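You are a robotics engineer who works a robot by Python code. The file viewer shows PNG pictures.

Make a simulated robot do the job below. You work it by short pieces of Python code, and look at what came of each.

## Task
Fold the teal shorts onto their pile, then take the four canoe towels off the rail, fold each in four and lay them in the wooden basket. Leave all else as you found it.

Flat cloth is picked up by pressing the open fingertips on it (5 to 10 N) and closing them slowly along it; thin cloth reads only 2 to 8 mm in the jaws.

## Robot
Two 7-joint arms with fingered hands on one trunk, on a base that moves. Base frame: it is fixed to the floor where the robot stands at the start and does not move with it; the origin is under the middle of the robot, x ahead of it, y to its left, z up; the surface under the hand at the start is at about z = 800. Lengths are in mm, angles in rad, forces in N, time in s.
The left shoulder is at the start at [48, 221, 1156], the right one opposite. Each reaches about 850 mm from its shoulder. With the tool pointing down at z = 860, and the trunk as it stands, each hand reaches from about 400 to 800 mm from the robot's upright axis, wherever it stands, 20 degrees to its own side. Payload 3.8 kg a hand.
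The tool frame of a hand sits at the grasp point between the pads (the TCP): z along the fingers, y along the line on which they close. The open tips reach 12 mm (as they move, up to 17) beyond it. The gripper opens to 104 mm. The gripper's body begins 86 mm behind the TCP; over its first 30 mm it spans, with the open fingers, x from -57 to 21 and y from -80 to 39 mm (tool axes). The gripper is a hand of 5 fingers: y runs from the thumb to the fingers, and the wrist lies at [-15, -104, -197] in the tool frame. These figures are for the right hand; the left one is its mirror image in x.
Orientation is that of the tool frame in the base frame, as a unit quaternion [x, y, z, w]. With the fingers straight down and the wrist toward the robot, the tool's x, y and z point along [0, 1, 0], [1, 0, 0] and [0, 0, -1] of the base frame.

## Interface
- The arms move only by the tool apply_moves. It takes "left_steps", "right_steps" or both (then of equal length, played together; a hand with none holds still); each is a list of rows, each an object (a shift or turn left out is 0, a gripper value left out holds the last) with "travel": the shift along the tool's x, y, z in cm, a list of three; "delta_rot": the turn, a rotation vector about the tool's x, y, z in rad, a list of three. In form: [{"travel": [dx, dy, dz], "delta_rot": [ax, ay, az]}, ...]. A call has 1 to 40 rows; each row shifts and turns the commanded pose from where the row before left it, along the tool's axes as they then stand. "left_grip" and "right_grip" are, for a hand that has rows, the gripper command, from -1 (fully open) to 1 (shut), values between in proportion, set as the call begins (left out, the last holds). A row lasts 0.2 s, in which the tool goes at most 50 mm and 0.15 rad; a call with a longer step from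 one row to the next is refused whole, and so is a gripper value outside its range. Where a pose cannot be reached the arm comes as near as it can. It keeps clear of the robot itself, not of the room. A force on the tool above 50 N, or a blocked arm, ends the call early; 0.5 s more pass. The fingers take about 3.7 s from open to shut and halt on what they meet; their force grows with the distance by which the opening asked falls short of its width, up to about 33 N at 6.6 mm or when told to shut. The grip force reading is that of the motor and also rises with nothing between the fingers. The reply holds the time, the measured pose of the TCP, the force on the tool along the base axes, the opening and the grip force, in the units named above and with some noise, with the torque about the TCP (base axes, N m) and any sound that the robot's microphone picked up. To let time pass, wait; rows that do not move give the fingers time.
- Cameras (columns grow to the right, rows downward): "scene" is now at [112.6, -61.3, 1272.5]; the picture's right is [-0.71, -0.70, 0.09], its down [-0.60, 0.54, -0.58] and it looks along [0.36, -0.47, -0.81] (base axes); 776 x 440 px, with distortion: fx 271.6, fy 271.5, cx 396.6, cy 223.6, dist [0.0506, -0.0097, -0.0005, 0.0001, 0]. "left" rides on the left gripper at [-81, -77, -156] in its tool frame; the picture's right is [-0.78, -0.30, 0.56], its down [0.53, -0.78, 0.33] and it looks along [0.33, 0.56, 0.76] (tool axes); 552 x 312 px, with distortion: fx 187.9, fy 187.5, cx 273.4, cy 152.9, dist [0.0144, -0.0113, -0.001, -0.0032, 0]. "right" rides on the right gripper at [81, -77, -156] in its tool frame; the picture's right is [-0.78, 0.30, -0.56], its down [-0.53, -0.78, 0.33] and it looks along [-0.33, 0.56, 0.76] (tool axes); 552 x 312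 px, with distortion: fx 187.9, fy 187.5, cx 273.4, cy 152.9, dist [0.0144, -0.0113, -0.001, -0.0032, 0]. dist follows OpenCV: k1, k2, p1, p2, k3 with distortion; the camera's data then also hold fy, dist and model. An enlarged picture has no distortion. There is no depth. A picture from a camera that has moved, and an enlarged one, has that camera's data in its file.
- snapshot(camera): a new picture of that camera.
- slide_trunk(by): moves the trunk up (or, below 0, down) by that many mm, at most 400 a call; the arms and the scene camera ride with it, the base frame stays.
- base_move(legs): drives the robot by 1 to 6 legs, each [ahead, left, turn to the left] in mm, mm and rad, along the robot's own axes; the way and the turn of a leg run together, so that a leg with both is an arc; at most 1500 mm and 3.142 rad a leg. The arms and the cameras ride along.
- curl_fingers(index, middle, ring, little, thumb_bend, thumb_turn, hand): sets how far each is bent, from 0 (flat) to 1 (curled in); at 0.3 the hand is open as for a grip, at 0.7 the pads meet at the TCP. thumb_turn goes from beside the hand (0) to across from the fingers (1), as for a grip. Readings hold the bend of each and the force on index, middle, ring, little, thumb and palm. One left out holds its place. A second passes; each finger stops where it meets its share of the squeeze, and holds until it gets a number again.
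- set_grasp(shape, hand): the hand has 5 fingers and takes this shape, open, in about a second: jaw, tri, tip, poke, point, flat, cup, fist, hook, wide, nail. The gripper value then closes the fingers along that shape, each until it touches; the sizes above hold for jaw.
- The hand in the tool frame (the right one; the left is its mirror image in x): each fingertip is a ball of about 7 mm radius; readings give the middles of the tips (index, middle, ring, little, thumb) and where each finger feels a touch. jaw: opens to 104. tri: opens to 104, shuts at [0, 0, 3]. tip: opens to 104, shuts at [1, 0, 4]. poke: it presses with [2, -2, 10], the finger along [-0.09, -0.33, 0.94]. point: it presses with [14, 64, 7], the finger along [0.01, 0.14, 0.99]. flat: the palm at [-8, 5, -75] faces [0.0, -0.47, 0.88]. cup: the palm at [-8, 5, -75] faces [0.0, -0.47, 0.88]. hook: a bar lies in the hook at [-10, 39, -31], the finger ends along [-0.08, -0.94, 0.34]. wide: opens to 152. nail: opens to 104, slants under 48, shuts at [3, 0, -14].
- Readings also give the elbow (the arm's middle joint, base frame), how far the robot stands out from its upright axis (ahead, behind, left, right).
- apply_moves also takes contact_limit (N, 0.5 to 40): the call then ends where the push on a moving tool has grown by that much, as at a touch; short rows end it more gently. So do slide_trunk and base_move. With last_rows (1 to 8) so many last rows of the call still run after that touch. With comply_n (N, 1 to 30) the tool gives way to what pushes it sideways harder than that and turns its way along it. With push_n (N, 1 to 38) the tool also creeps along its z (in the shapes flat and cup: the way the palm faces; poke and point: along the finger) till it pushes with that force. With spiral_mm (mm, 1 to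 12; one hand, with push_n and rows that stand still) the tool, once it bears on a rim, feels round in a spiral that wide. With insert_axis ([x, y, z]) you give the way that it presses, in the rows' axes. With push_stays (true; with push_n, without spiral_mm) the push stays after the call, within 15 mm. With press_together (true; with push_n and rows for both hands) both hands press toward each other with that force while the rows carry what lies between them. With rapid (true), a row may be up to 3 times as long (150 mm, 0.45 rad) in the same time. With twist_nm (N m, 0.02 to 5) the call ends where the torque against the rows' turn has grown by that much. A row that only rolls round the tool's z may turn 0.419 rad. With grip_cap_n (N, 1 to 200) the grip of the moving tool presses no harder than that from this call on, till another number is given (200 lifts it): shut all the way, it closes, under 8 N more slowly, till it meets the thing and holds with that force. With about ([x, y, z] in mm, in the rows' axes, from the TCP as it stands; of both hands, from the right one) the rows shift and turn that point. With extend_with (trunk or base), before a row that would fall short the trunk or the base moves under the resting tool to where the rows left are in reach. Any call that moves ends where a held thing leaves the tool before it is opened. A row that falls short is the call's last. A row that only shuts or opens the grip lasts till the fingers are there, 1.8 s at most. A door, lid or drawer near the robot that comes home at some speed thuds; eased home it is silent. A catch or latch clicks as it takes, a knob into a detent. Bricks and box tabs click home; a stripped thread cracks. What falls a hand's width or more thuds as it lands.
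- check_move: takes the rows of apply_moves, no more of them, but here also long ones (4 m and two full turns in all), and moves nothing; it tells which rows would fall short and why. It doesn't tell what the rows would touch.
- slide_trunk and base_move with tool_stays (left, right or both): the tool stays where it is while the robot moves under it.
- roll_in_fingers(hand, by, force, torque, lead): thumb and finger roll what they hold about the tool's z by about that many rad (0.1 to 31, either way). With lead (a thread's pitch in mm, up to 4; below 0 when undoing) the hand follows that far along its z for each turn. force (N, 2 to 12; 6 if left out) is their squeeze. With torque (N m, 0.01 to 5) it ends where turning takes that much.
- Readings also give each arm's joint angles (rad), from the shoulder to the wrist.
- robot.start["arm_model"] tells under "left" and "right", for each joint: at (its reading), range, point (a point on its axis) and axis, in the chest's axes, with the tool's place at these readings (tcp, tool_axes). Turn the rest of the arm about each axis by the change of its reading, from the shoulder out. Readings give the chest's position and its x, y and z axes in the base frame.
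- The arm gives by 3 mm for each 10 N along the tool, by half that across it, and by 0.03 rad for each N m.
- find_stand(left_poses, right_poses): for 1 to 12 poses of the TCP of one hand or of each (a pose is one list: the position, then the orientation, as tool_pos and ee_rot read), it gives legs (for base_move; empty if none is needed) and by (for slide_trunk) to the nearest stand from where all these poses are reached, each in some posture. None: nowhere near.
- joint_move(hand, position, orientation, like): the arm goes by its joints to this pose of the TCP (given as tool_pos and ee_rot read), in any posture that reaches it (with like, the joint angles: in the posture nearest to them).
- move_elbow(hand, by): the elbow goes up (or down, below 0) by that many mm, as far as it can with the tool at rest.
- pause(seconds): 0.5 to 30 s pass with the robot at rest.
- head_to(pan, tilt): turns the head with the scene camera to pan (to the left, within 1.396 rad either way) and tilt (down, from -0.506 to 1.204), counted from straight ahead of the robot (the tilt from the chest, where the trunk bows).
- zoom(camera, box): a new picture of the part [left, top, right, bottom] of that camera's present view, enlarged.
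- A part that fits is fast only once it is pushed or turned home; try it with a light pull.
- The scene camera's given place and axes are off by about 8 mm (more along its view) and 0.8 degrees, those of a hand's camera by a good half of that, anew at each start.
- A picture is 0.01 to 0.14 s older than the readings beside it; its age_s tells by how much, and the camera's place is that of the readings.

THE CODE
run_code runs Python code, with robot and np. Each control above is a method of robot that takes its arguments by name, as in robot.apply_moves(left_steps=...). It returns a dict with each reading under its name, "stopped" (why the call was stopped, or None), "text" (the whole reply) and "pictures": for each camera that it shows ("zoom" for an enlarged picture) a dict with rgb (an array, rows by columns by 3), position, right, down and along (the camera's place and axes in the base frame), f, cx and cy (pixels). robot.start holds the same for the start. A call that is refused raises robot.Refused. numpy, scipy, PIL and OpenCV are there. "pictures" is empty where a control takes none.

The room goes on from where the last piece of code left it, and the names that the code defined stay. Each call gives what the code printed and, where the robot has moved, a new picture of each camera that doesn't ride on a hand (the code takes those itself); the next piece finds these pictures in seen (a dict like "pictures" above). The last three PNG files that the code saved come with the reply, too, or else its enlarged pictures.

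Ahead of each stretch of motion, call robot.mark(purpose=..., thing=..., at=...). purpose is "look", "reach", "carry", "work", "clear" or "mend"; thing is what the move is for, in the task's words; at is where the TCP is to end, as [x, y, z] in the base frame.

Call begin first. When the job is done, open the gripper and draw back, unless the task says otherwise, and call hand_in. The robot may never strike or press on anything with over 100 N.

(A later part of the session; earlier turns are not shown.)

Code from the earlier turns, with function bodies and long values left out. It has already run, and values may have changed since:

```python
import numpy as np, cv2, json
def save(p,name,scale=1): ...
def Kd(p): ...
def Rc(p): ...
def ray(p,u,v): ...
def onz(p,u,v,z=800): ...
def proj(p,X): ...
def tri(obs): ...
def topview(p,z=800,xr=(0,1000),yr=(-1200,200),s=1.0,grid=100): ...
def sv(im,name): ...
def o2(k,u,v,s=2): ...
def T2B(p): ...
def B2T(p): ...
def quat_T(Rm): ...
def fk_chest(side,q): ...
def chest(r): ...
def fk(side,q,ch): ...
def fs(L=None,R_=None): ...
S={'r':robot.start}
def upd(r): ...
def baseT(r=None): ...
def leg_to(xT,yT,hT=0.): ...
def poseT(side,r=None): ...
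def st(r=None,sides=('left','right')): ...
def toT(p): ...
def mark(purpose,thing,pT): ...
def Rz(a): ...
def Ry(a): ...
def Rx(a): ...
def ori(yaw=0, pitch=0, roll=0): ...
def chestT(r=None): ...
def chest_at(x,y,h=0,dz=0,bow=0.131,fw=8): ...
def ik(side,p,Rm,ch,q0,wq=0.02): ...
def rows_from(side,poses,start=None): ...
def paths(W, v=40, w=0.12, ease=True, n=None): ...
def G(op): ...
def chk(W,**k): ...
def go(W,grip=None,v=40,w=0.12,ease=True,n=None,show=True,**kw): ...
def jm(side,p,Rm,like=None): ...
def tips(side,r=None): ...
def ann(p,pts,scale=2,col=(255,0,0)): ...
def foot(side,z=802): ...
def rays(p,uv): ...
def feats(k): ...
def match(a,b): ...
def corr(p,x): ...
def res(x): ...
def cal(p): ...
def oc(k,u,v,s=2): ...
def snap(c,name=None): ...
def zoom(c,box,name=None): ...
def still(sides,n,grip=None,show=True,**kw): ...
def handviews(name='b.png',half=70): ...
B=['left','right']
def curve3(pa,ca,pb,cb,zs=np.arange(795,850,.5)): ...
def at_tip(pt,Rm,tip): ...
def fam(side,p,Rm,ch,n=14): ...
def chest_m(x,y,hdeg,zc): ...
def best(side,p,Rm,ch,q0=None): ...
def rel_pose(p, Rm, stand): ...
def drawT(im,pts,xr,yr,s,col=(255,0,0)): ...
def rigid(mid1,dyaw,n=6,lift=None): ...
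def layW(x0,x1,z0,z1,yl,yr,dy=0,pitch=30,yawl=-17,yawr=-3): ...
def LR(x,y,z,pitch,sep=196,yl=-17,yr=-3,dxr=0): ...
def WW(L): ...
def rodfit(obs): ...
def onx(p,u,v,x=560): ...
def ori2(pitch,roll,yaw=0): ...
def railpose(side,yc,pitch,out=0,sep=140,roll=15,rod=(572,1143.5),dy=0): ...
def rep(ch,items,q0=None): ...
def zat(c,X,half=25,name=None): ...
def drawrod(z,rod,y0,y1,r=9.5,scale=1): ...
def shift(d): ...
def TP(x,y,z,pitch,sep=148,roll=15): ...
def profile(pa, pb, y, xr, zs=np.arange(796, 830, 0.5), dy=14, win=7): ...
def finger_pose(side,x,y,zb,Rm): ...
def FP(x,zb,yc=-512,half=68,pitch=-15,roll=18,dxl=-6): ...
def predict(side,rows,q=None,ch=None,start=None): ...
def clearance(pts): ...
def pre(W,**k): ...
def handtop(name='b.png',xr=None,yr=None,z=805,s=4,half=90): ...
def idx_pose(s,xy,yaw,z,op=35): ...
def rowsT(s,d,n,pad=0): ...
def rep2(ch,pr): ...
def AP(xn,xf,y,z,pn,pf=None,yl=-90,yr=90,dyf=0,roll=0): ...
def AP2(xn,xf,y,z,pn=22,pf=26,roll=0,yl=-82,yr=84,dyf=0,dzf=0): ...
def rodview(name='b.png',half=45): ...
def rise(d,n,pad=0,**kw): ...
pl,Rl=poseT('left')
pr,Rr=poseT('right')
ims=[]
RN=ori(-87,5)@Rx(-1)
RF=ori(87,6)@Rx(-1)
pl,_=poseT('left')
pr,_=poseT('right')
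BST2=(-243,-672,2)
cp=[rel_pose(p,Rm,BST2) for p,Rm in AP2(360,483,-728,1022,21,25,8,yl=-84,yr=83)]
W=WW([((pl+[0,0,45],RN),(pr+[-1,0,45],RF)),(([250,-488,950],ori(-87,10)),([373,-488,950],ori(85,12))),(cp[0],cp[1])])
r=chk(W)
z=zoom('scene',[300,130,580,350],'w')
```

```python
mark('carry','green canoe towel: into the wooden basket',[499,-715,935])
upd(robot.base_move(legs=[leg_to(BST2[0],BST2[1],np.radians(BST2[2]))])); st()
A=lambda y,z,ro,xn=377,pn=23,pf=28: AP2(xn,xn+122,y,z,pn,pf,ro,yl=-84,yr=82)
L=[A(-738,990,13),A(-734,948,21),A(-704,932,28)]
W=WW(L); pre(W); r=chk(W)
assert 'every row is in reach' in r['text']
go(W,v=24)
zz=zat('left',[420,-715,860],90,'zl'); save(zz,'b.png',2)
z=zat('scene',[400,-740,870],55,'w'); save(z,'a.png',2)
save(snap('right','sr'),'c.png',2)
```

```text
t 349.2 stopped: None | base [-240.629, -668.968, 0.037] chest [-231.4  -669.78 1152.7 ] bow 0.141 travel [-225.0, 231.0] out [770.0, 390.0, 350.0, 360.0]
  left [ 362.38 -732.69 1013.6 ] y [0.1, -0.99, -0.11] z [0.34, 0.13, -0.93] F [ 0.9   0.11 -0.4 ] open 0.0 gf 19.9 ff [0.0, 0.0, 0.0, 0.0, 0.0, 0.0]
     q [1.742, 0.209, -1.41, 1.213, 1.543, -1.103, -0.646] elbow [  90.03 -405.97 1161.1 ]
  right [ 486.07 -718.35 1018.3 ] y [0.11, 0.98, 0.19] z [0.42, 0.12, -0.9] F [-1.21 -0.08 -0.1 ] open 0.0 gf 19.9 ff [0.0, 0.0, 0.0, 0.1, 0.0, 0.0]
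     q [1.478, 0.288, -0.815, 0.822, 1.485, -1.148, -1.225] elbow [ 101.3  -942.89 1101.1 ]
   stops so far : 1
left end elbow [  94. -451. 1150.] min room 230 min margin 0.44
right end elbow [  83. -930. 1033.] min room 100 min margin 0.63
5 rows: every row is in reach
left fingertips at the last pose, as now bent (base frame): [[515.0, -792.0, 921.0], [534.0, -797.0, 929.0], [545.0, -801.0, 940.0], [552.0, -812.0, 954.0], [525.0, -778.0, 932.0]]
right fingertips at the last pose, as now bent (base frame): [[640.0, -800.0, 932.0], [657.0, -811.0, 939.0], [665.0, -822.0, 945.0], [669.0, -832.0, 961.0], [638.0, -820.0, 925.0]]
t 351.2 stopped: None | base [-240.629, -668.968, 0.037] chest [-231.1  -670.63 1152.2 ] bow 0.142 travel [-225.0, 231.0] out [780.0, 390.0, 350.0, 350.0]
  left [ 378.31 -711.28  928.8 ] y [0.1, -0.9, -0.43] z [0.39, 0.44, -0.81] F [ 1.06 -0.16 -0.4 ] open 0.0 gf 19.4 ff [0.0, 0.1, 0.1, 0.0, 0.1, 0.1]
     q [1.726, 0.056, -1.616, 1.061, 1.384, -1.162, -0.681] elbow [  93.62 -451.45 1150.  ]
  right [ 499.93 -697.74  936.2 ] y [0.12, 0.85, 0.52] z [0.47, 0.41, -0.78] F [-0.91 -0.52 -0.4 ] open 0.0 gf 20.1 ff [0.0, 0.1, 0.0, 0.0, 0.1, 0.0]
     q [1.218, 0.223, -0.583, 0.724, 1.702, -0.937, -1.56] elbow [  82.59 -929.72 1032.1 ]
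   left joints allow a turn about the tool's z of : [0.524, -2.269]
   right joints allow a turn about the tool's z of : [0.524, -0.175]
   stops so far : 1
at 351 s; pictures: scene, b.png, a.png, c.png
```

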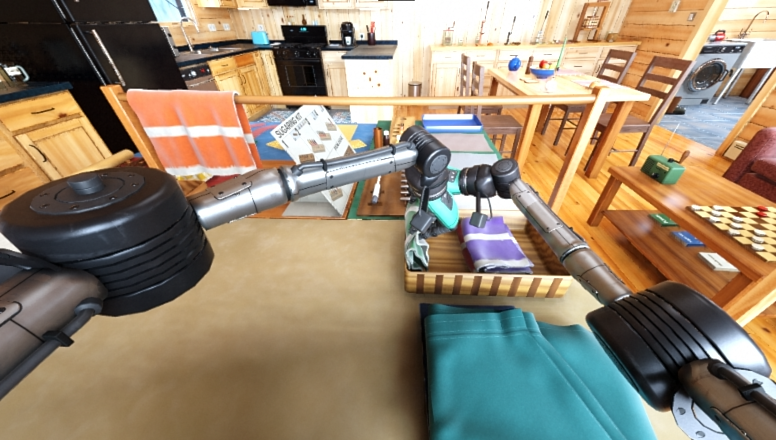

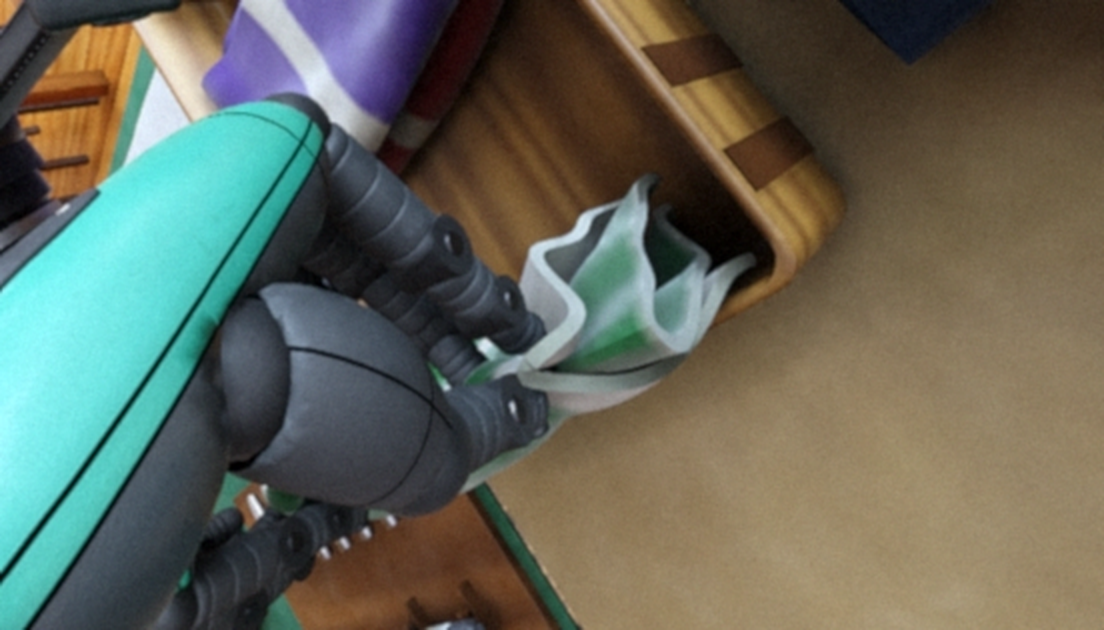

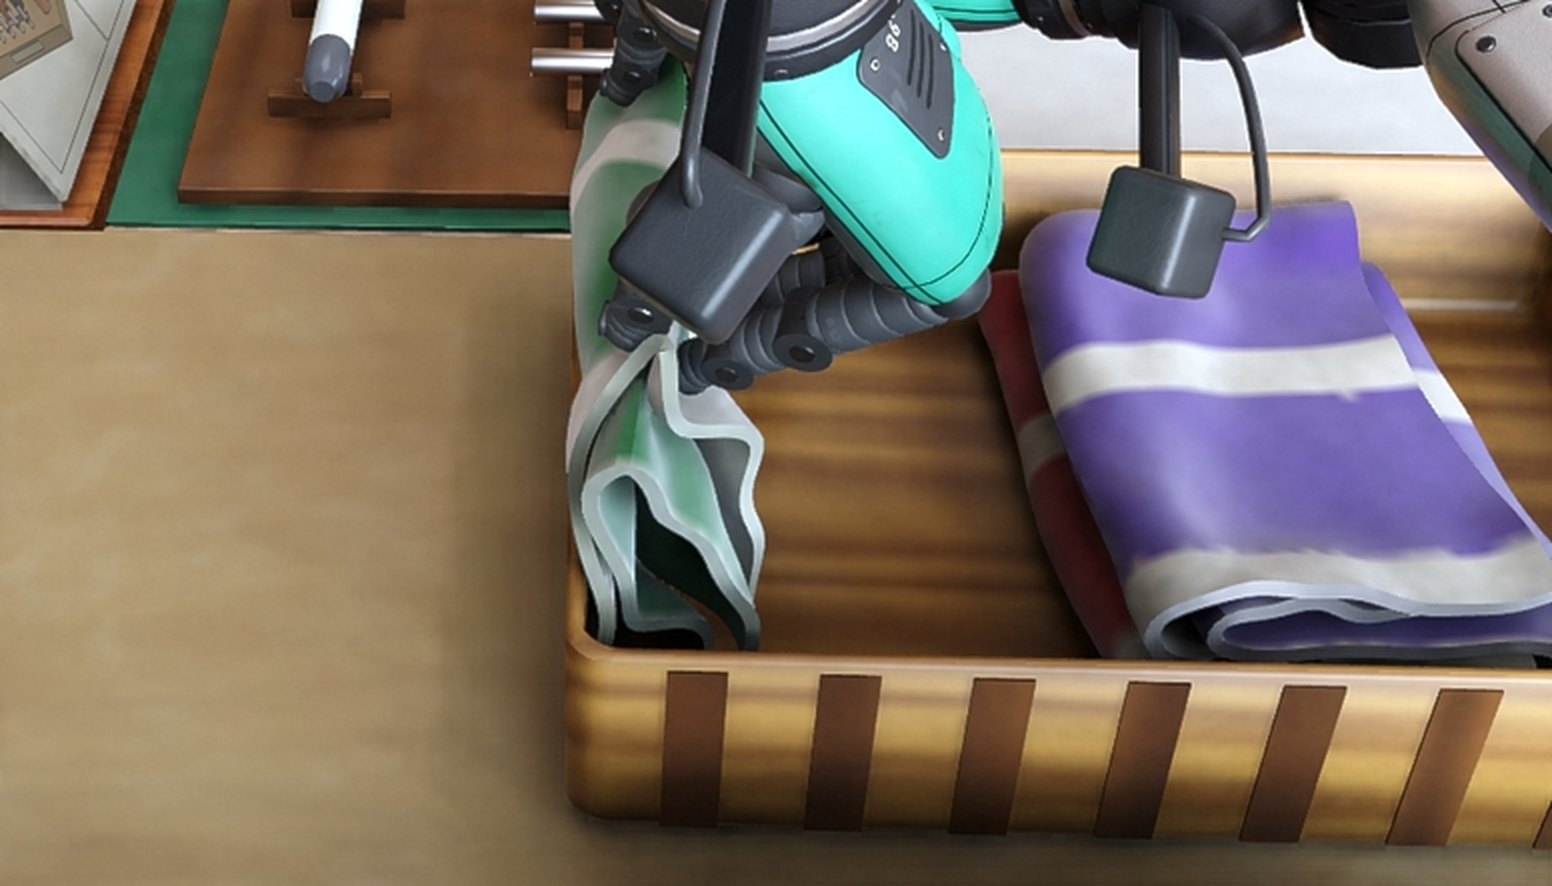

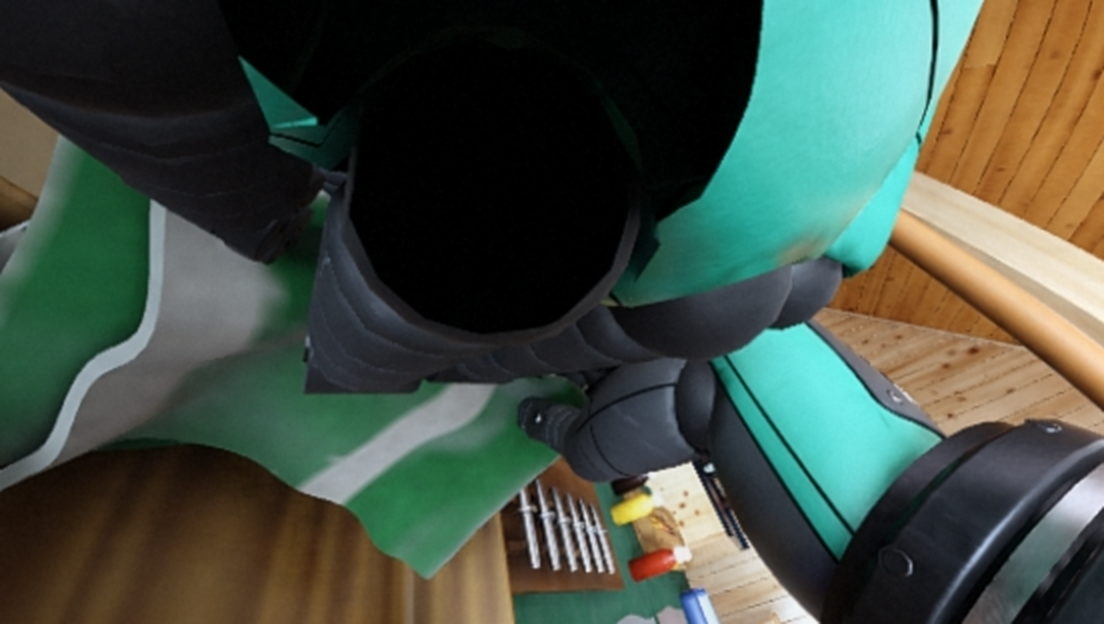

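```python
L=[A(-722,916,27,xn=379),A(-760,904,25,xn=379),A(-796,897,20,xn=379)]
W=WW(L); pre(W); r=chk(W)
assert 'every row is in reach' in r['text']
mark('work','green canoe towel: lay it down in the basket',[500,-775,850])
go(W,v=18)
zz=zat('left',[420,-745,850],100,'zl'); save(zz,'b.png',2)
z=zat('scene',[400,-760,870],55,'w'); save(z,'a.png',2)
save(snap('right','sr'),'c.png',2)
```

```text
left end elbow [  83. -526. 1123.] min room 192 min margin 0.20
right end elbow [  80. -958. 1039.] min room 99 min margin 0.60
4 rows: every row is in reach
left fingertips at the last pose, as now bent (base frame): [[496.0, -882.0, 888.0], [514.0, -887.0, 895.0], [524.0, -889.0, 906.0], [533.0, -899.0, 921.0], [505.0, -868.0, 896.0]]
right fingertips at the last pose, as now bent (base frame): [[621.0, -890.0, 895.0], [638.0, -900.0, 901.0], [646.0, -909.0, 910.0], [651.0, -918.0, 926.0], [620.0, -910.0, 890.0]]
t 353.0 stopped: None | base [-240.629, -668.968, 0.037] chest [-231.19 -670.66 1152.2 ] bow 0.142 travel [-225.0, 231.0] out [780.0, 390.0, 350.0, 360.0]
  left [ 379.24 -804.12  894.  ] y [0.09, -0.95, -0.3] z [0.39, 0.32, -0.87] F [ 1.4  -0.29 -0.1 ] open 0.0 gf 20.1 ff [0.0, 0.0, 0.1, 0.1, 0.0, 0.1]
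     q [1.616, -0.208, -1.555, 0.735, 1.372, -1.028, -0.733] elbow [  81.55 -527.42 1120.9 ]
  right [ 502.01 -788.87  899.8 ] y [0.12, 0.91, 0.41] z [0.47, 0.31, -0.83] F [-1.29 -0.2  -0.2 ] open 0.0 gf 19.4 ff [0.0, 0.0, 0.0, 0.0, 0.0, 0.0]
     q [1.23, 0.314, -0.557, 0.625, 1.677, -1.054, -1.698] elbow [  80.54 -955.98 1038.3 ]
   left joints allow a turn about the tool's z of : [0.175, -1.745]
   right joints allow a turn about the tool's z of : [0.698, -0.175]
   stops so far : 1
at 353 s; pictures: scene, b.png, a.png, c.png
```

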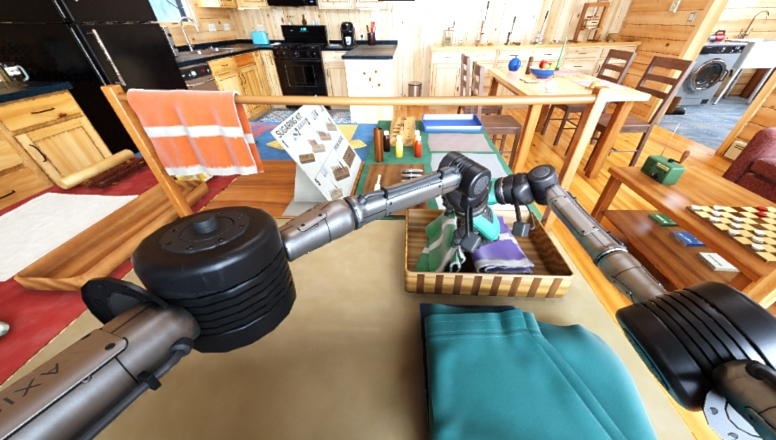

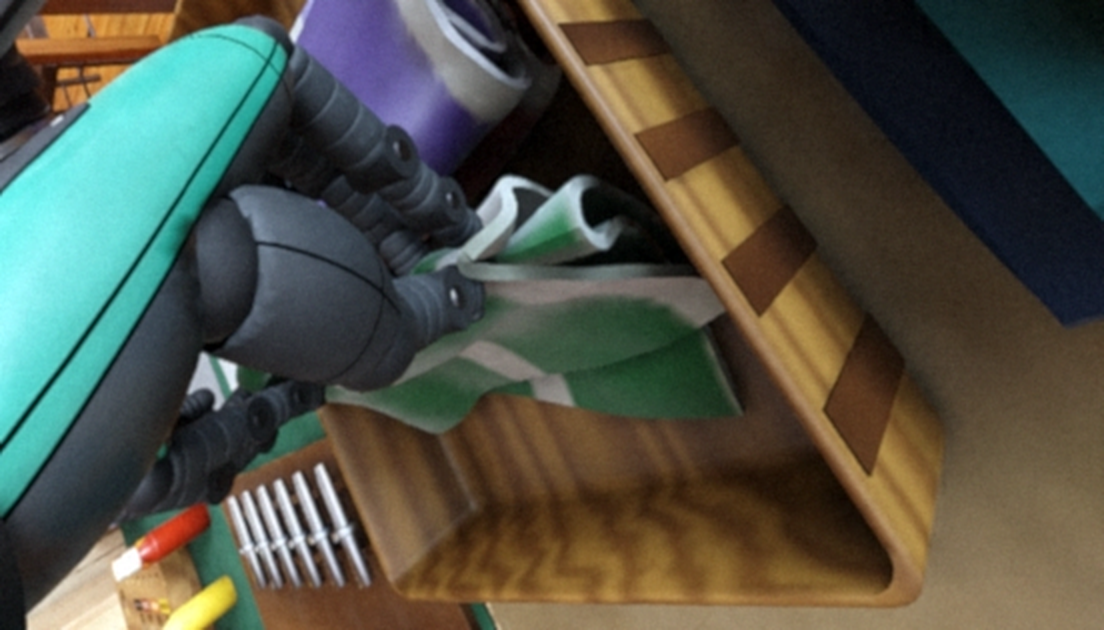

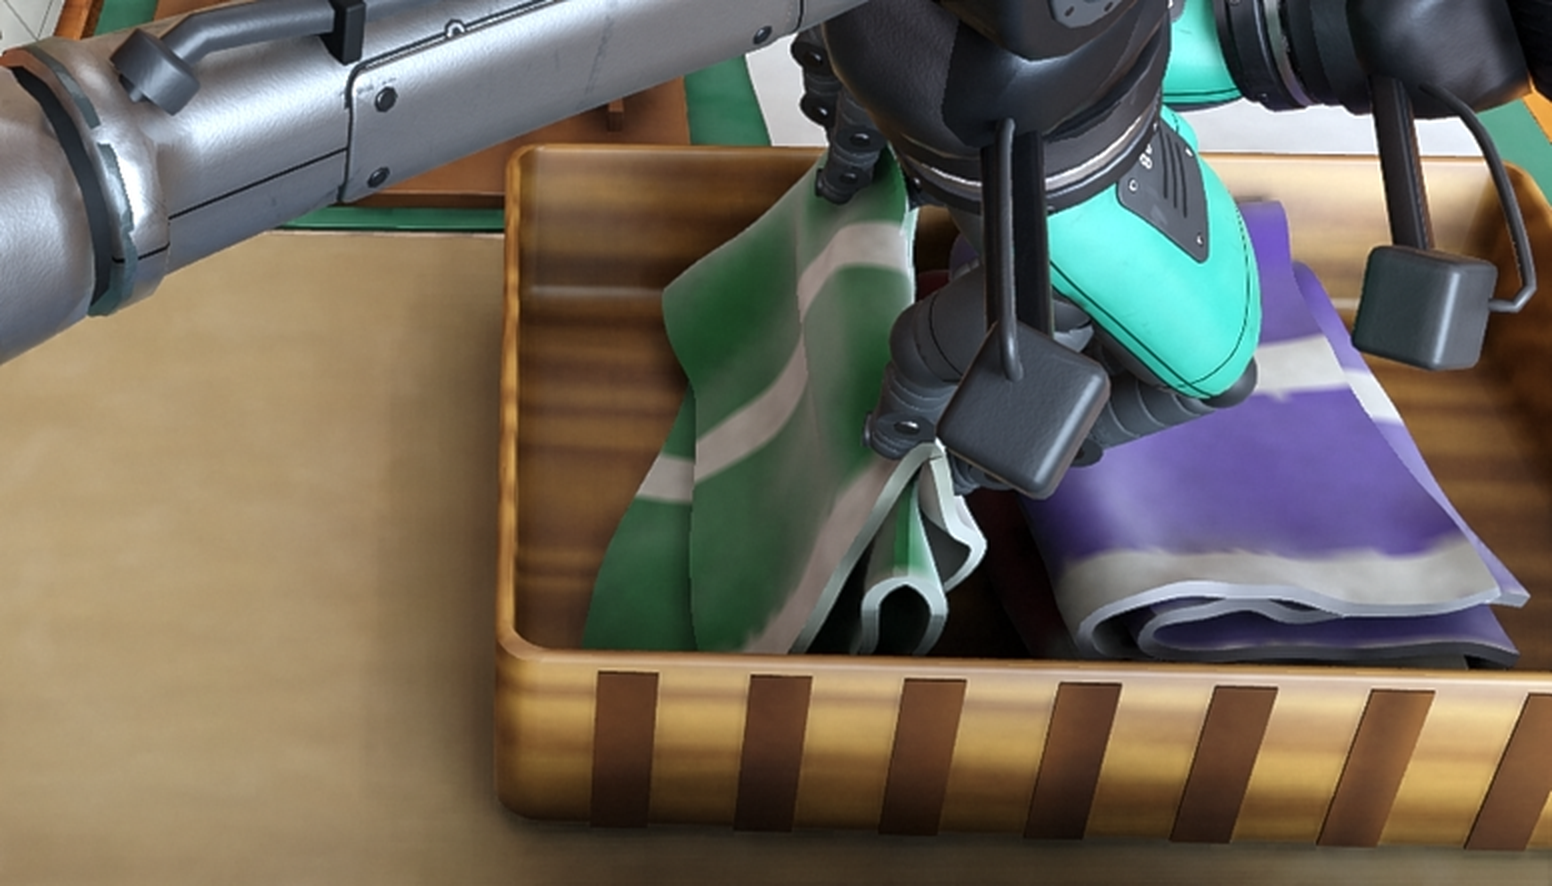

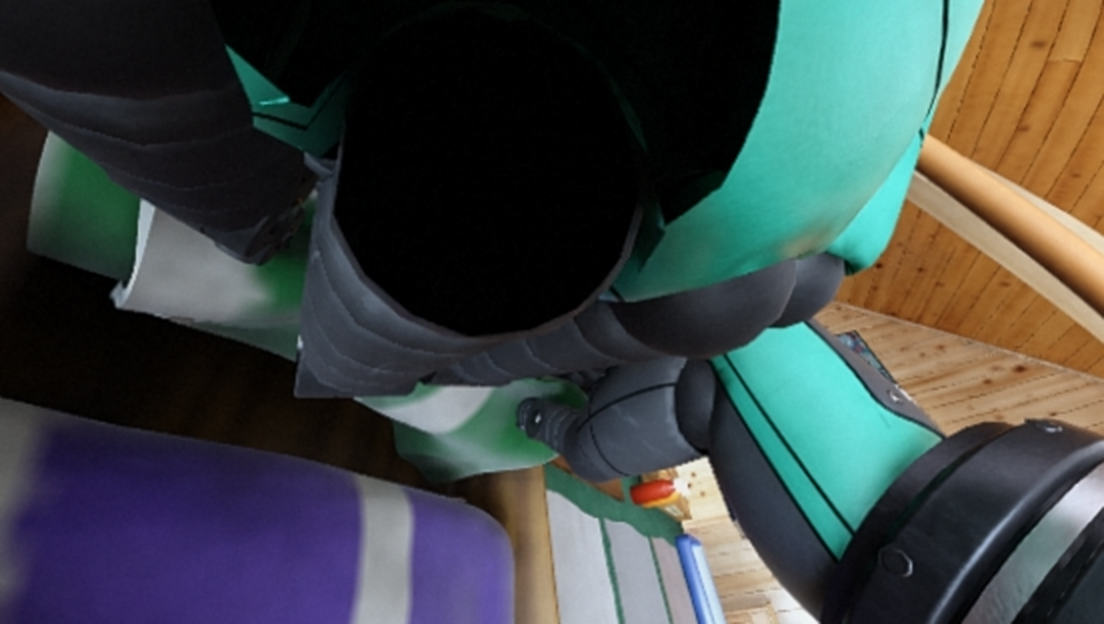

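```python
zr=zoom('right',[150,160,330,262],'zr'); save(zr,'c.png',2)
for z_ in (808,820,835,850): print(z_,onz(*oc('sr',440,482),z_).round(0),onz(*oc('sr',395,445),z_).round(0),onz(*oc('sr',115,305),z_).round(0))
print('top far corner',tri([oc('w',663,292),oc('zl',440,433)]))
print('inner corner',onz(*oc('zl',742,413),809))
print('stripe ends',tri([oc('w',637,497),oc('zl',575,405)]),tri([oc('w',696,480),oc('zl',500,388)]))
```

```text
808 [ 542. -805.  808.] [ 503. -794.  808.] [ 379. -782.  808.]
820 [ 527. -811.  820.] [ 491. -800.  820.] [ 377. -789.  820.]
835 [ 508. -818.  835.] [ 476. -808.  835.] [ 374. -798.  835.]
850 [ 490. -825.  850.] [ 462. -816.  850.] [ 371. -808.  850.]
top far corner (array([ 545.17, -736.16,  815.14]), [0.5367500069716014, 0.5367500069715415])
inner corner [ 376.04 -707.19  809.  ]
stripe ends (array([ 458.26, -723.7 ,  797.65]), [0.21983121194254773, 0.21983121194263372]) (array([ 467.59, -744.83,  811.7 ]), [11.246245639773136, 11.246245639773015])
at 353 s; pictures: c.png
```

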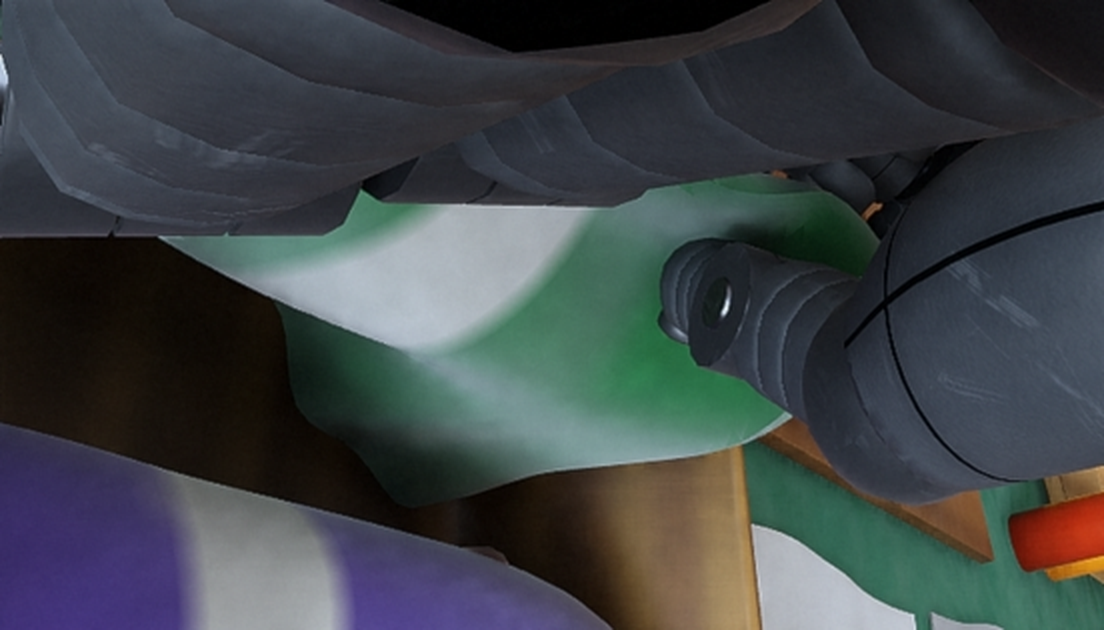

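```python
L=[A(-765,960,18),A(-700,996,16),A(-632,985,18),A(-628,950,22),A(-685,925,24),A(-745,897,22)]
W=WW(L); pre(W); r=chk(W)
assert 'every row is in reach' in r['text']
mark('mend','green canoe towel: draw it in over the rim',L[-1][1][0])
go(W,v=26)
zz=zat('left',[420,-715,860],100,'zl'); save(zz,'b.png',2)
z=zat('scene',[400,-730,870],55,'w'); save(z,'a.png',2)
save(snap('right','sr'),'c.png',2)
```

```text
left end elbow [  92. -472. 1121.] min room 193 min margin 0.24
right end elbow [  80. -939. 1030.] min room 97 min margin 0.48
11 rows: every row is in reach
left fingertips at the last pose, as now bent (base frame): [[507.0, -831.0, 888.0], [525.0, -836.0, 895.0], [535.0, -838.0, 906.0], [543.0, -849.0, 921.0], [516.0, -818.0, 897.0]]
right fingertips at the last pose, as now bent (base frame): [[631.0, -840.0, 895.0], [648.0, -850.0, 901.0], [656.0, -859.0, 910.0], [660.0, -868.0, 926.0], [629.0, -860.0, 890.0]]
t 356.8 stopped: None | base [-240.531, -668.945, 0.037] chest [-231.34 -670.48 1152.8 ] bow 0.141 travel [-225.0, 231.0] out [780.0, 390.0, 350.0, 350.0]
  left [ 378.   -752.44  894.6 ] y [0.09, -0.94, -0.33] z [0.39, 0.34, -0.85] F [ 1.    0.13 -0.5 ] open 0.0 gf 19.9 ff [0.0, 0.0, 0.1, 0.1, 0.0, 0.0]
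     q [1.63, -0.016, -1.583, 0.976, 1.353, -1.049, -0.679] elbow [  91.39 -472.62 1123.9 ]
  right [ 499.62 -737.56  899.8 ] y [0.12, 0.89, 0.43] z [0.47, 0.33, -0.82] F [-1.07 -0.25 -0.1 ] open 0.0 gf 20.1 ff [0.0, 0.1, 0.1, 0.0, 0.1, 0.1]
     q [1.213, 0.264, -0.611, 0.672, 1.691, -0.972, -1.639] elbow [  80.84 -940.2  1032.  ]
   left joints allow a turn about the tool's z of : [0.349, -2.094]
   right joints allow a turn about the tool's z of : [0.524, -0.175]
   stops so far : 1
at 358 s; pictures: scene, b.png, a.png, c.png
```

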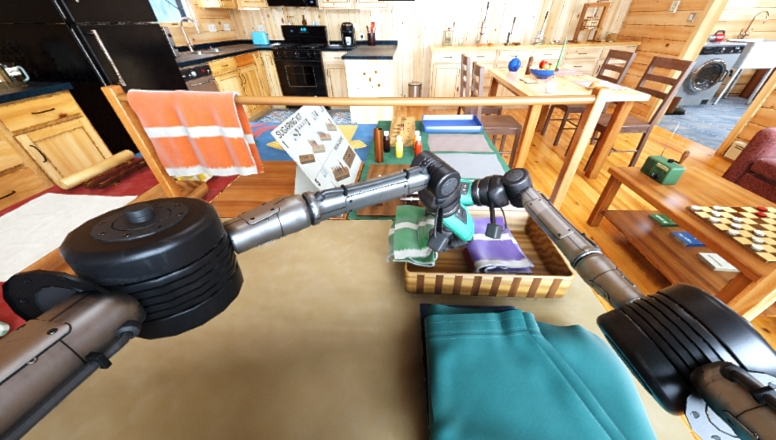

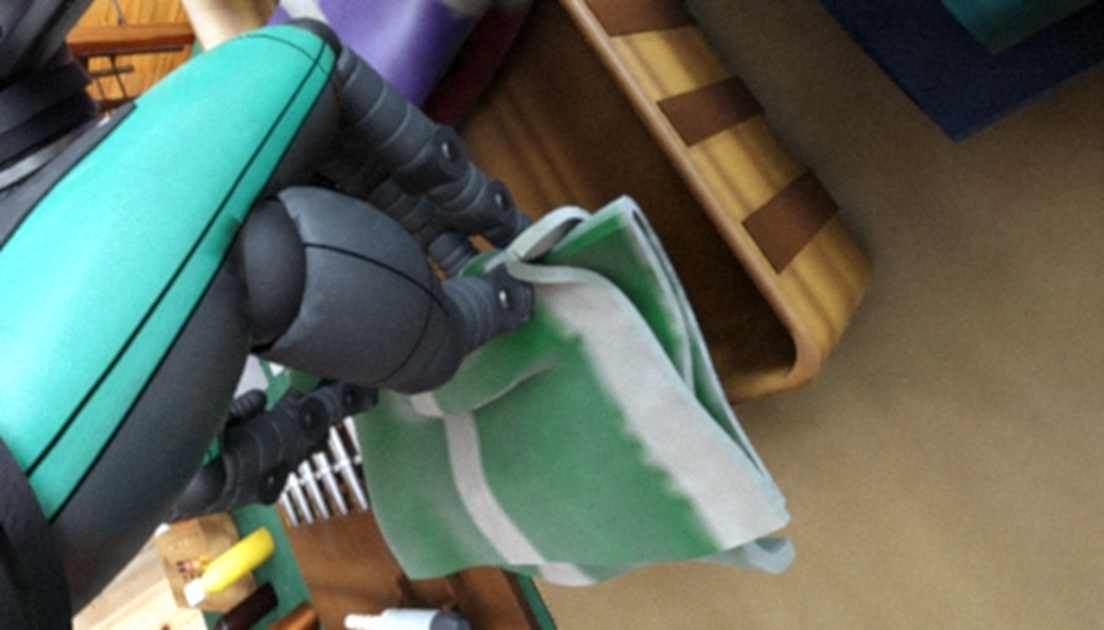

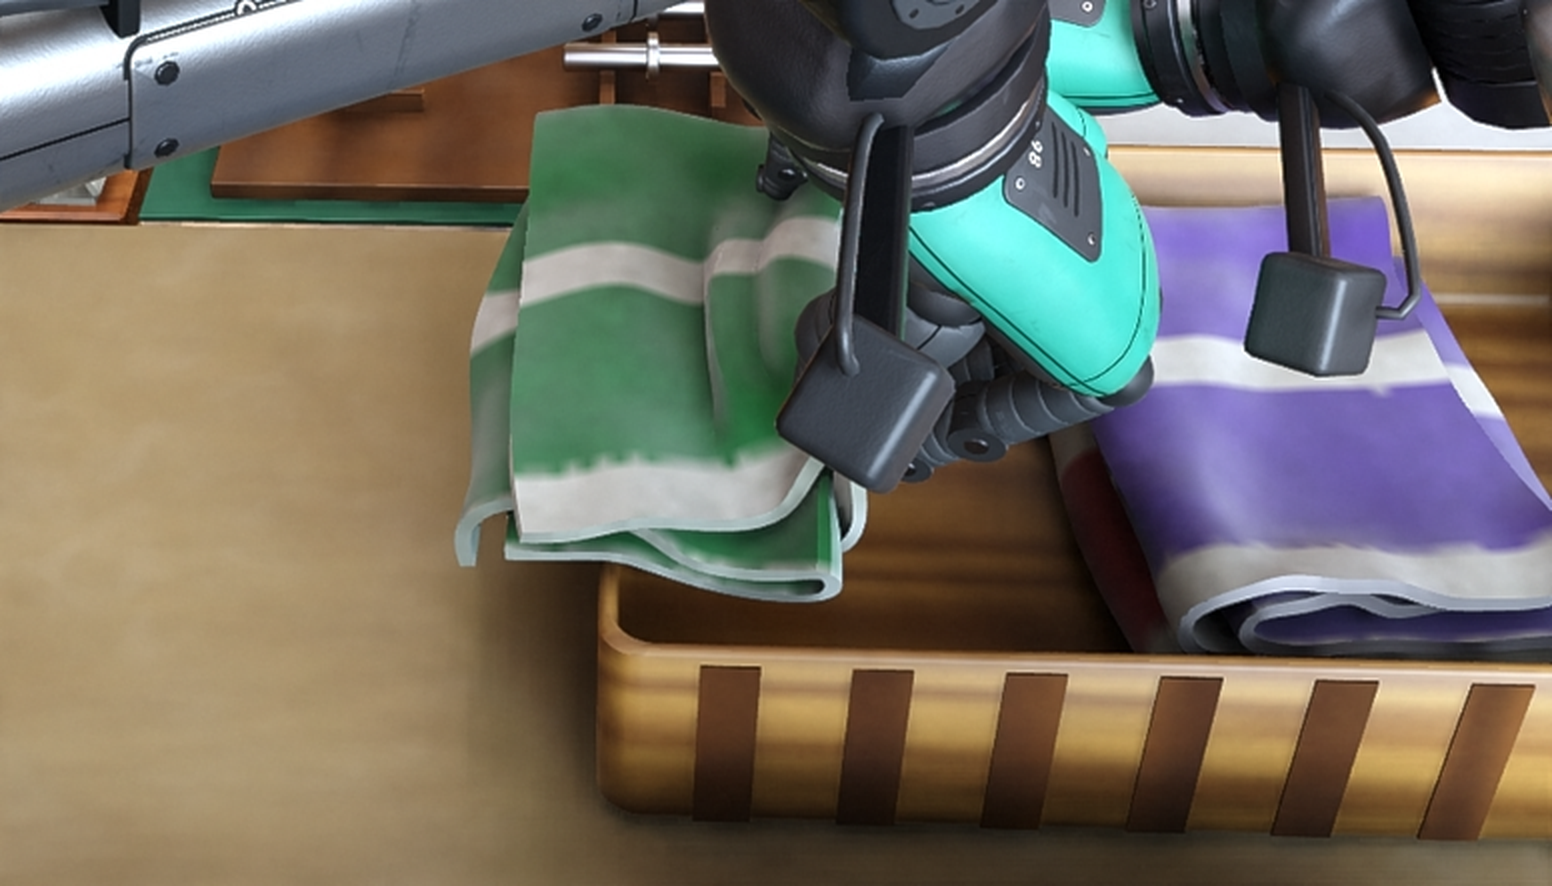

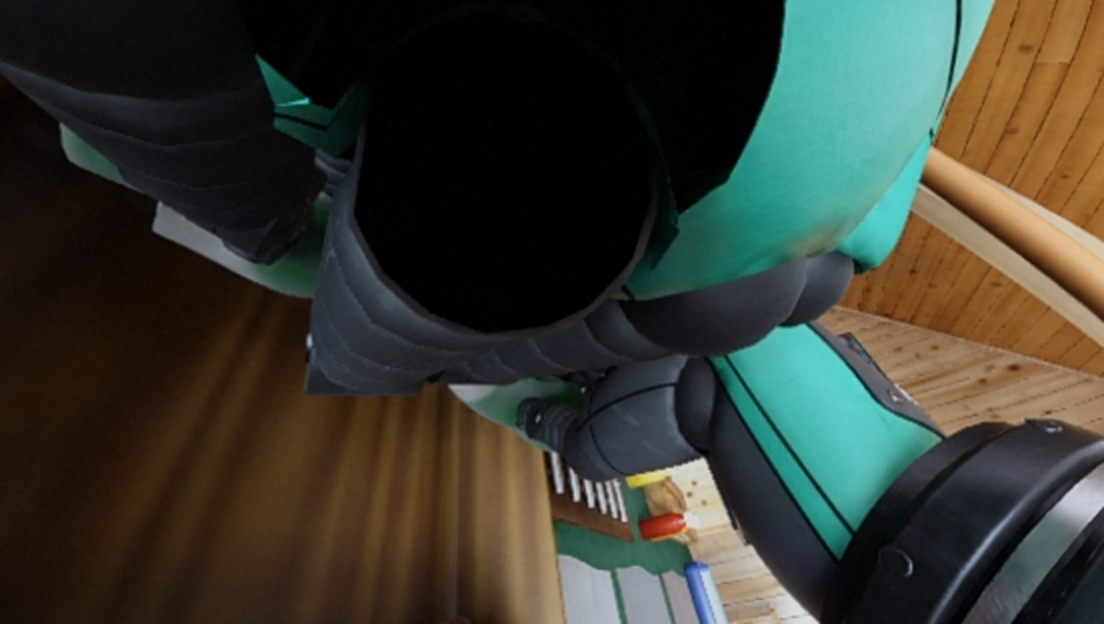

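```python
print('far corner',tri([oc('w',538,115),oc('zl',412,578)]),'inner corner',tri([oc('w',462,563),oc('zl',792,560)]),'outer near',tri([oc('w',520,540),oc('zl',788,520)]))
L=[A(-780,884,16,xn=376),A(-806,876,11,xn=376)]
W=WW(L); pre(W); r=chk(W)
assert 'every row is in reach' in r['text']
mark('work','green canoe towel: lay it down in the basket',[498,-780,850])
go(W,v=15)
zz=zat('left',[420,-745,850],100,'zl'); save(zz,'b.png',2)
z=zat('scene',[400,-760,870],55,'w'); save(z,'a.png',2)
save(snap('right','sr'),'c.png',2)
```

```text
far corner (array([ 543.34, -655.86,  889.18]), [0.07741604110889631, 0.0774160411089323]) inner corner (array([ 366.88, -637.87,  859.28]), [4.24766237540271, 4.24766237540283]) outer near (array([ 351.8 , -655.72,  877.11]), [0.18393588900834737, 0.18393588900838267])
left end elbow [  86. -499. 1101.] min room 164 min margin 0.29
right end elbow [  78. -963. 1039.] min room 100 min margin 0.64
3 rows: every row is in reach
left fingertips at the last pose, as now bent (base frame): [[491.0, -892.0, 868.0], [509.0, -896.0, 875.0], [520.0, -896.0, 886.0], [529.0, -904.0, 903.0], [500.0, -877.0, 874.0]]
right fingertips at the last pose, as now bent (base frame): [[616.0, -900.0, 872.0], [634.0, -908.0, 879.0], [642.0, -916.0, 889.0], [647.0, -922.0, 907.0], [615.0, -920.0, 871.0]]
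t 359.2 stopped: None | base [-240.629, -668.968, 0.037] chest [-231.19 -670.66 1152.8 ] bow 0.141 travel [-225.0, 231.0] out [780.0, 390.0, 350.0, 370.0]
  left [ 376.55 -814.1   875.4 ] y [0.09, -0.98, -0.15] z [0.39, 0.17, -0.91] F [ 1.48 -0.17 -0.4 ] open 0.0 gf 20.4 ff [0.0, 0.0, 0.1, 0.0, 0.0, 0.0]
     q [1.536, -0.11, -1.513, 0.859, 1.358, -0.892, -0.7] elbow [  85.57 -499.87 1099.  ]
  right [ 499.25 -798.15  878.1 ] y [0.12, 0.96, 0.26] z [0.47, 0.17, -0.87] F [-1.19  0.24 -0.3 ] open 0.0 gf 19.8 ff [0.1, 0.1, 0.1, 0.0, 0.0, 0.0]
     q [1.23, 0.342, -0.665, 0.679, 1.592, -1.021, -1.646] elbow [  78.83 -961.42 1038.  ]
   left joints allow a turn about the tool's z of : [0.349, -1.745]
   right joints allow a turn about the tool's z of : [0.698, -0.175]
   stops so far : 1
at 359 s; pictures: scene, b.png, a.png, c.png
```

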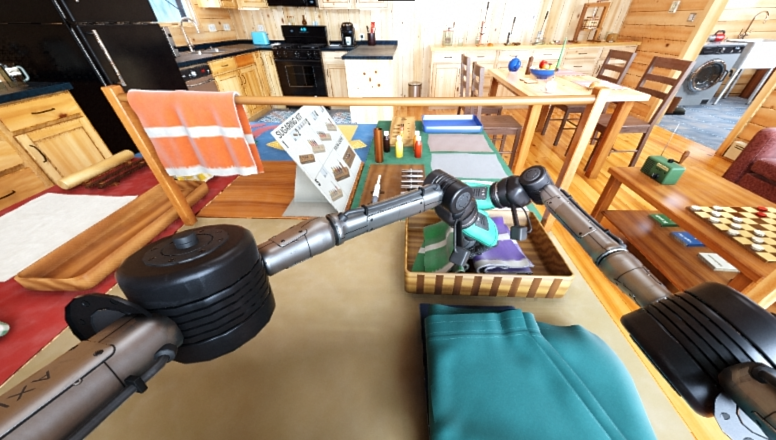

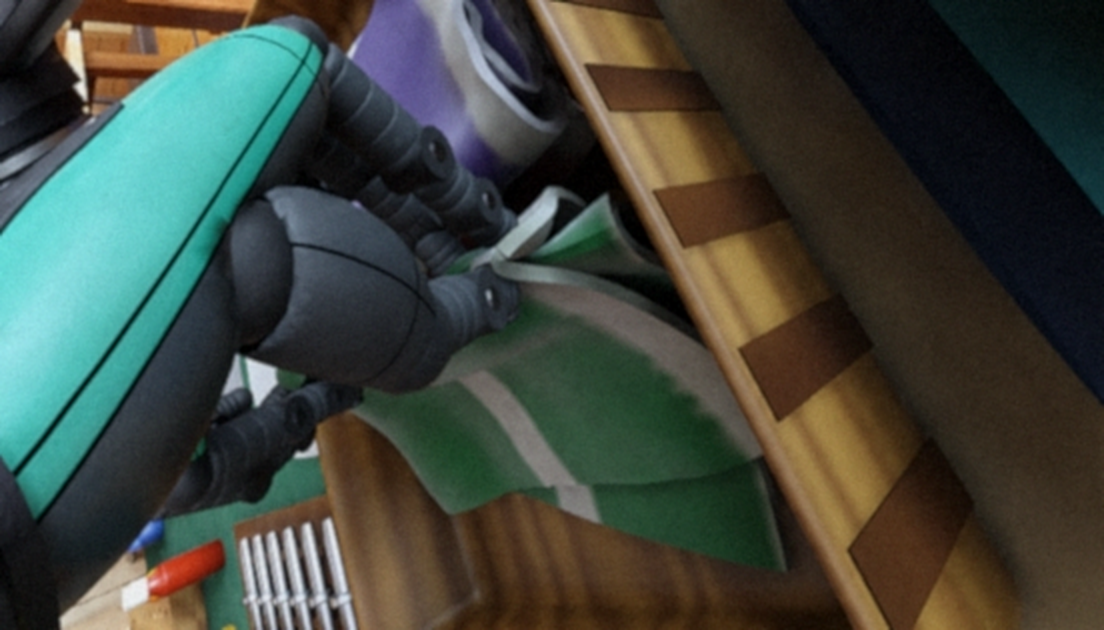

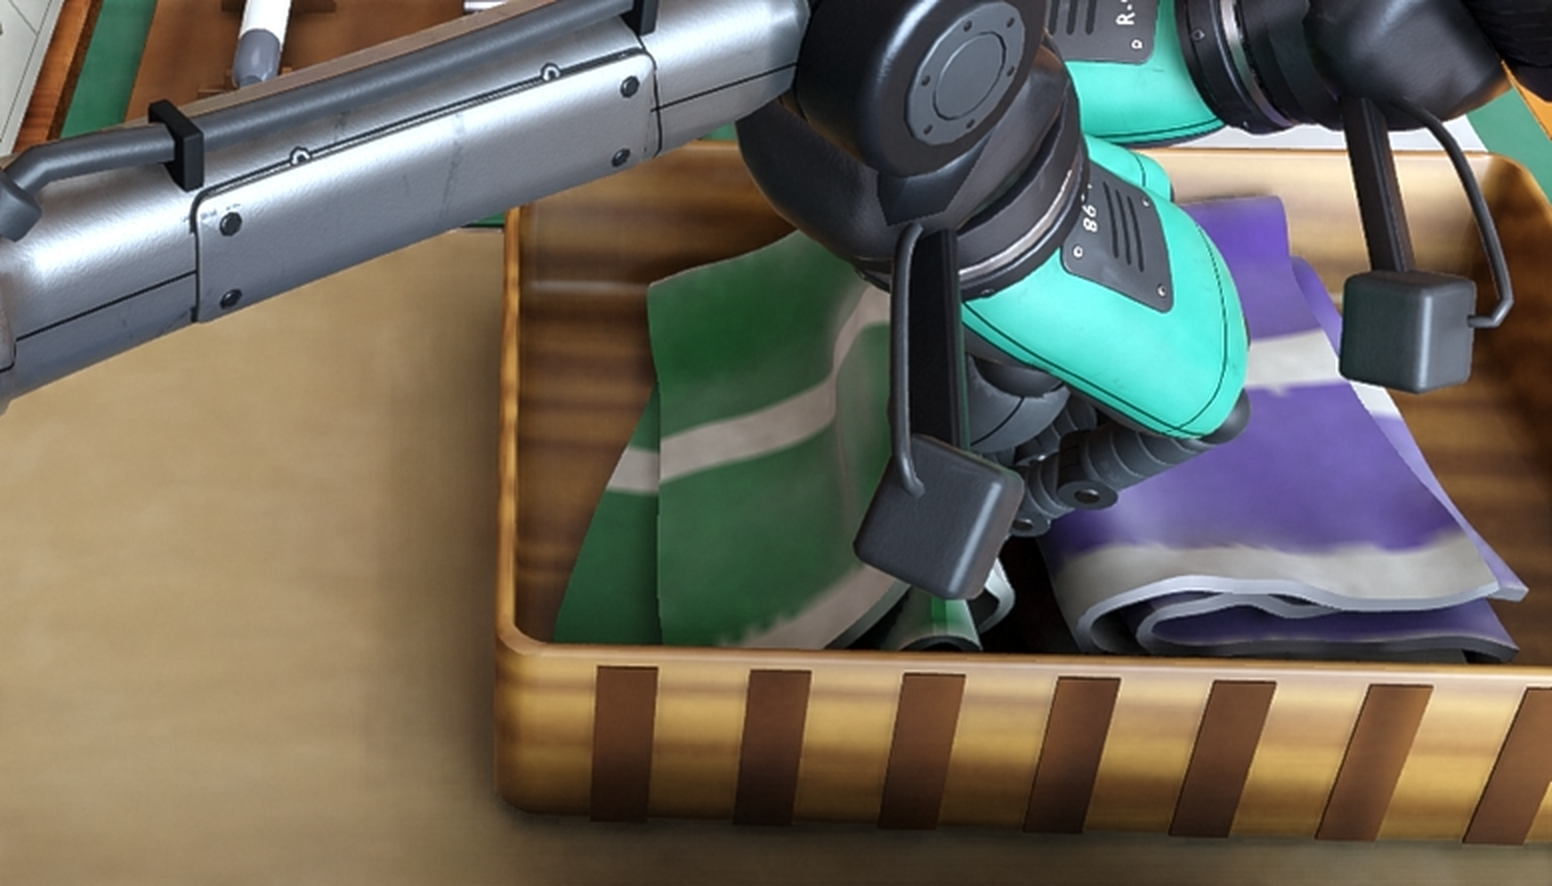

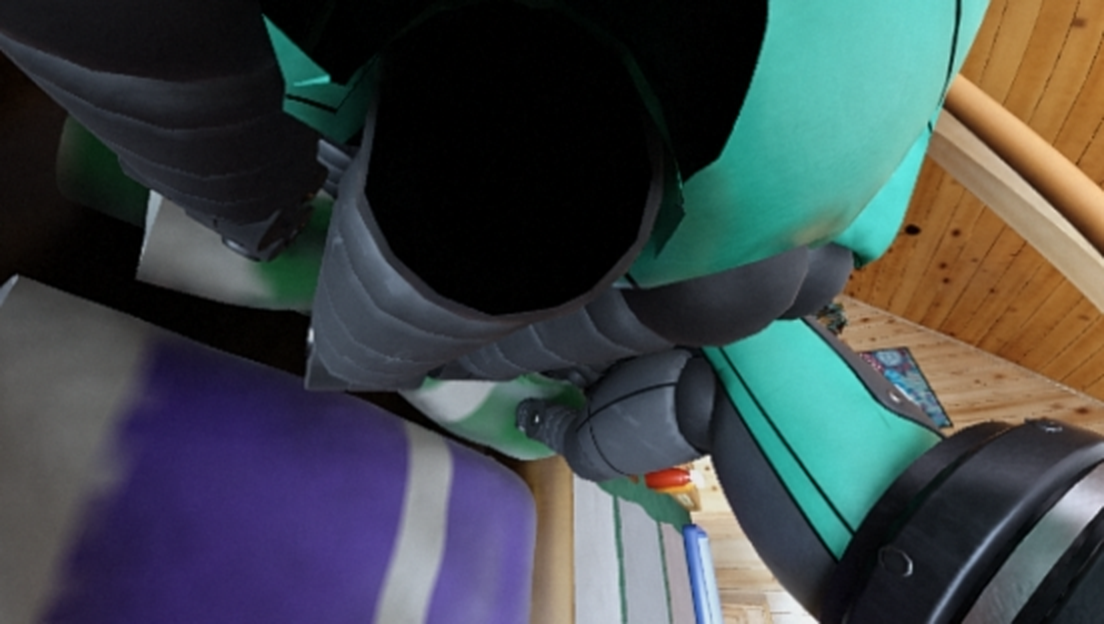

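```python
L=[A(-794,848,4,xn=376)]
r=chk(WW(L)); assert 'every row is in reach' in r['text']
go(WW(L),v=12)
pl,Rl=poseT('left'); pr,Rr=poseT('right')
mark('clear','green canoe towel',pr+[-50,0,140])
go(WW([((pl+[0,2,5],Rl),(pr+[0,0,6],Rr))]),grip=G(28),n=4,ease=False,show=False)
W=WW([((pl+[-14,6,48],Rl),(pr+[-22,4,50],Rr)),(([355,-660,1000],ori(-58,23)),([445,-780,1010],ori(56,28)))])
pre(W); r=chk(W); assert 'every row is in reach' in r['text']
go(W,grip=G(28),v=36)
zz=zat('right',[430,-760,830],130,'zr'); a=topview(zz,z=825,xr=(300,580),yr=(-920,-640),s=3,grid=50)
z=zat('scene',[430,-820,840],55,'w'); b=topview(z,z=825,xr=(300,580),yr=(-920,-640),s=3,grid=50)
sv(np.hstack([a,b]),'c.png'); save(z,'a.png',2)
handviews('b.png',half=130)
```

```text
3 rows: every row is in reach
left fingertips at the last pose, as now bent (base frame): [[493.0, -882.0, 840.0], [512.0, -884.0, 848.0], [523.0, -883.0, 858.0], [533.0, -888.0, 875.0], [503.0, -867.0, 844.0]]
right fingertips at the last pose, as now bent (base frame): [[618.0, -889.0, 842.0], [636.0, -896.0, 850.0], [645.0, -903.0, 861.0], [650.0, -907.0, 879.0], [617.0, -910.0, 844.0]]
t 360.6 stopped: None | base [-240.531, -668.945, 0.037] chest [-231.27 -670.78 1152.2 ] bow 0.142 travel [-225.0, 231.0] out [780.0, 390.0, 350.0, 360.0]
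  left [ 376.37 -801.51  847.6 ] y [0.1, -0.99, -0.03] z [0.39, 0.07, -0.92] F [ 1.13 -0.45  0.2 ] open 0.0 gf 19.5 ff [0.0, 0.1, 0.0, 0.1, 0.1, 0.0]
     q [1.464, 0.009, -1.515, 0.97, 1.377, -0.754, -0.703] elbow [  85.54 -464.75 1077.1 ]
  right [ 498.82 -785.82  849.5 ] y [0.12, 0.98, 0.14] z [0.47, 0.06, -0.88] F [-1.09 -0.15  0.4 ] open 0.0 gf 20.1 ff [0.0, 0.0, 0.0, 0.1, 0.0, 0.0]
     q [1.234, 0.304, -0.742, 0.674, 1.489, -0.972, -1.604] elbow [  81.21 -949.66 1035.  ]
   left joints allow a turn about the tool's z of : [0.349, -1.92]
   right joints allow a turn about the tool's z of : [0.698, -0.175]
   stops so far : 1
left end elbow [  50. -295. 1129.] min room 150 min margin 0.45
right end elbow [   49. -1036.  1045.] min room 99 min margin 0.77
7 rows: every row is in reach
left fingertips at the last pose, as now bent (base frame): [[511.0, -760.0, 999.0], [526.0, -754.0, 1004.0], [539.0, -748.0, 1014.0], [549.0, -745.0, 1030.0], [504.0, -718.0, 993.0]]
right fingertips at the last pose, as now bent (base frame): [[582.0, -856.0, 1010.0], [592.0, -868.0, 1017.0], [601.0, -879.0, 1027.0], [604.0, -887.0, 1043.0], [556.0, -890.0, 1003.0]]
t 363.9 stopped: None | base [-240.629, -668.968, 0.037] chest [-231.48 -670.31 1152.8 ] bow 0.141 travel [-225.0, 231.0] out [730.0, 390.0, 440.0, 460.0]
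  left [ 353.45 -660.52 1000.1 ] y [0.49, -0.85, 0.22] z [0.4, -0.01, -0.92] F [ 0.38 -0.32  0.5 ] open 28.9 gf 0.0 ff [0.0, 0.1, 0.1, 0.0, 0.0, 0.0]
     q [1.613, 0.618, -1.405, 1.719, 1.121, -0.834, 0.052] elbow [  49.38 -293.58 1126.9 ]
  right [ 444.35 -779.09 1010.7 ] y [0.5, 0.83, 0.26] z [0.47, -0.0, -0.88] F [ 0.41 -0.42 -0.4 ] open 30.4 gf 0.0 ff [0.1, 0.0, 0.1, 0.1, 0.0, 0.0]
     q [1.21, 0.625, -0.778, 1.497, 1.086, -0.986, -0.476] elbow [   49.03 -1036.2   1046.1 ]
   left joints allow a turn about the tool's z of : [2.618, -3.142]
   right joints allow a turn about the tool's z of : [3.142, -1.396]
   stops so far : 1
at 364 s; pictures: scene, c.png, a.png, b.png
```

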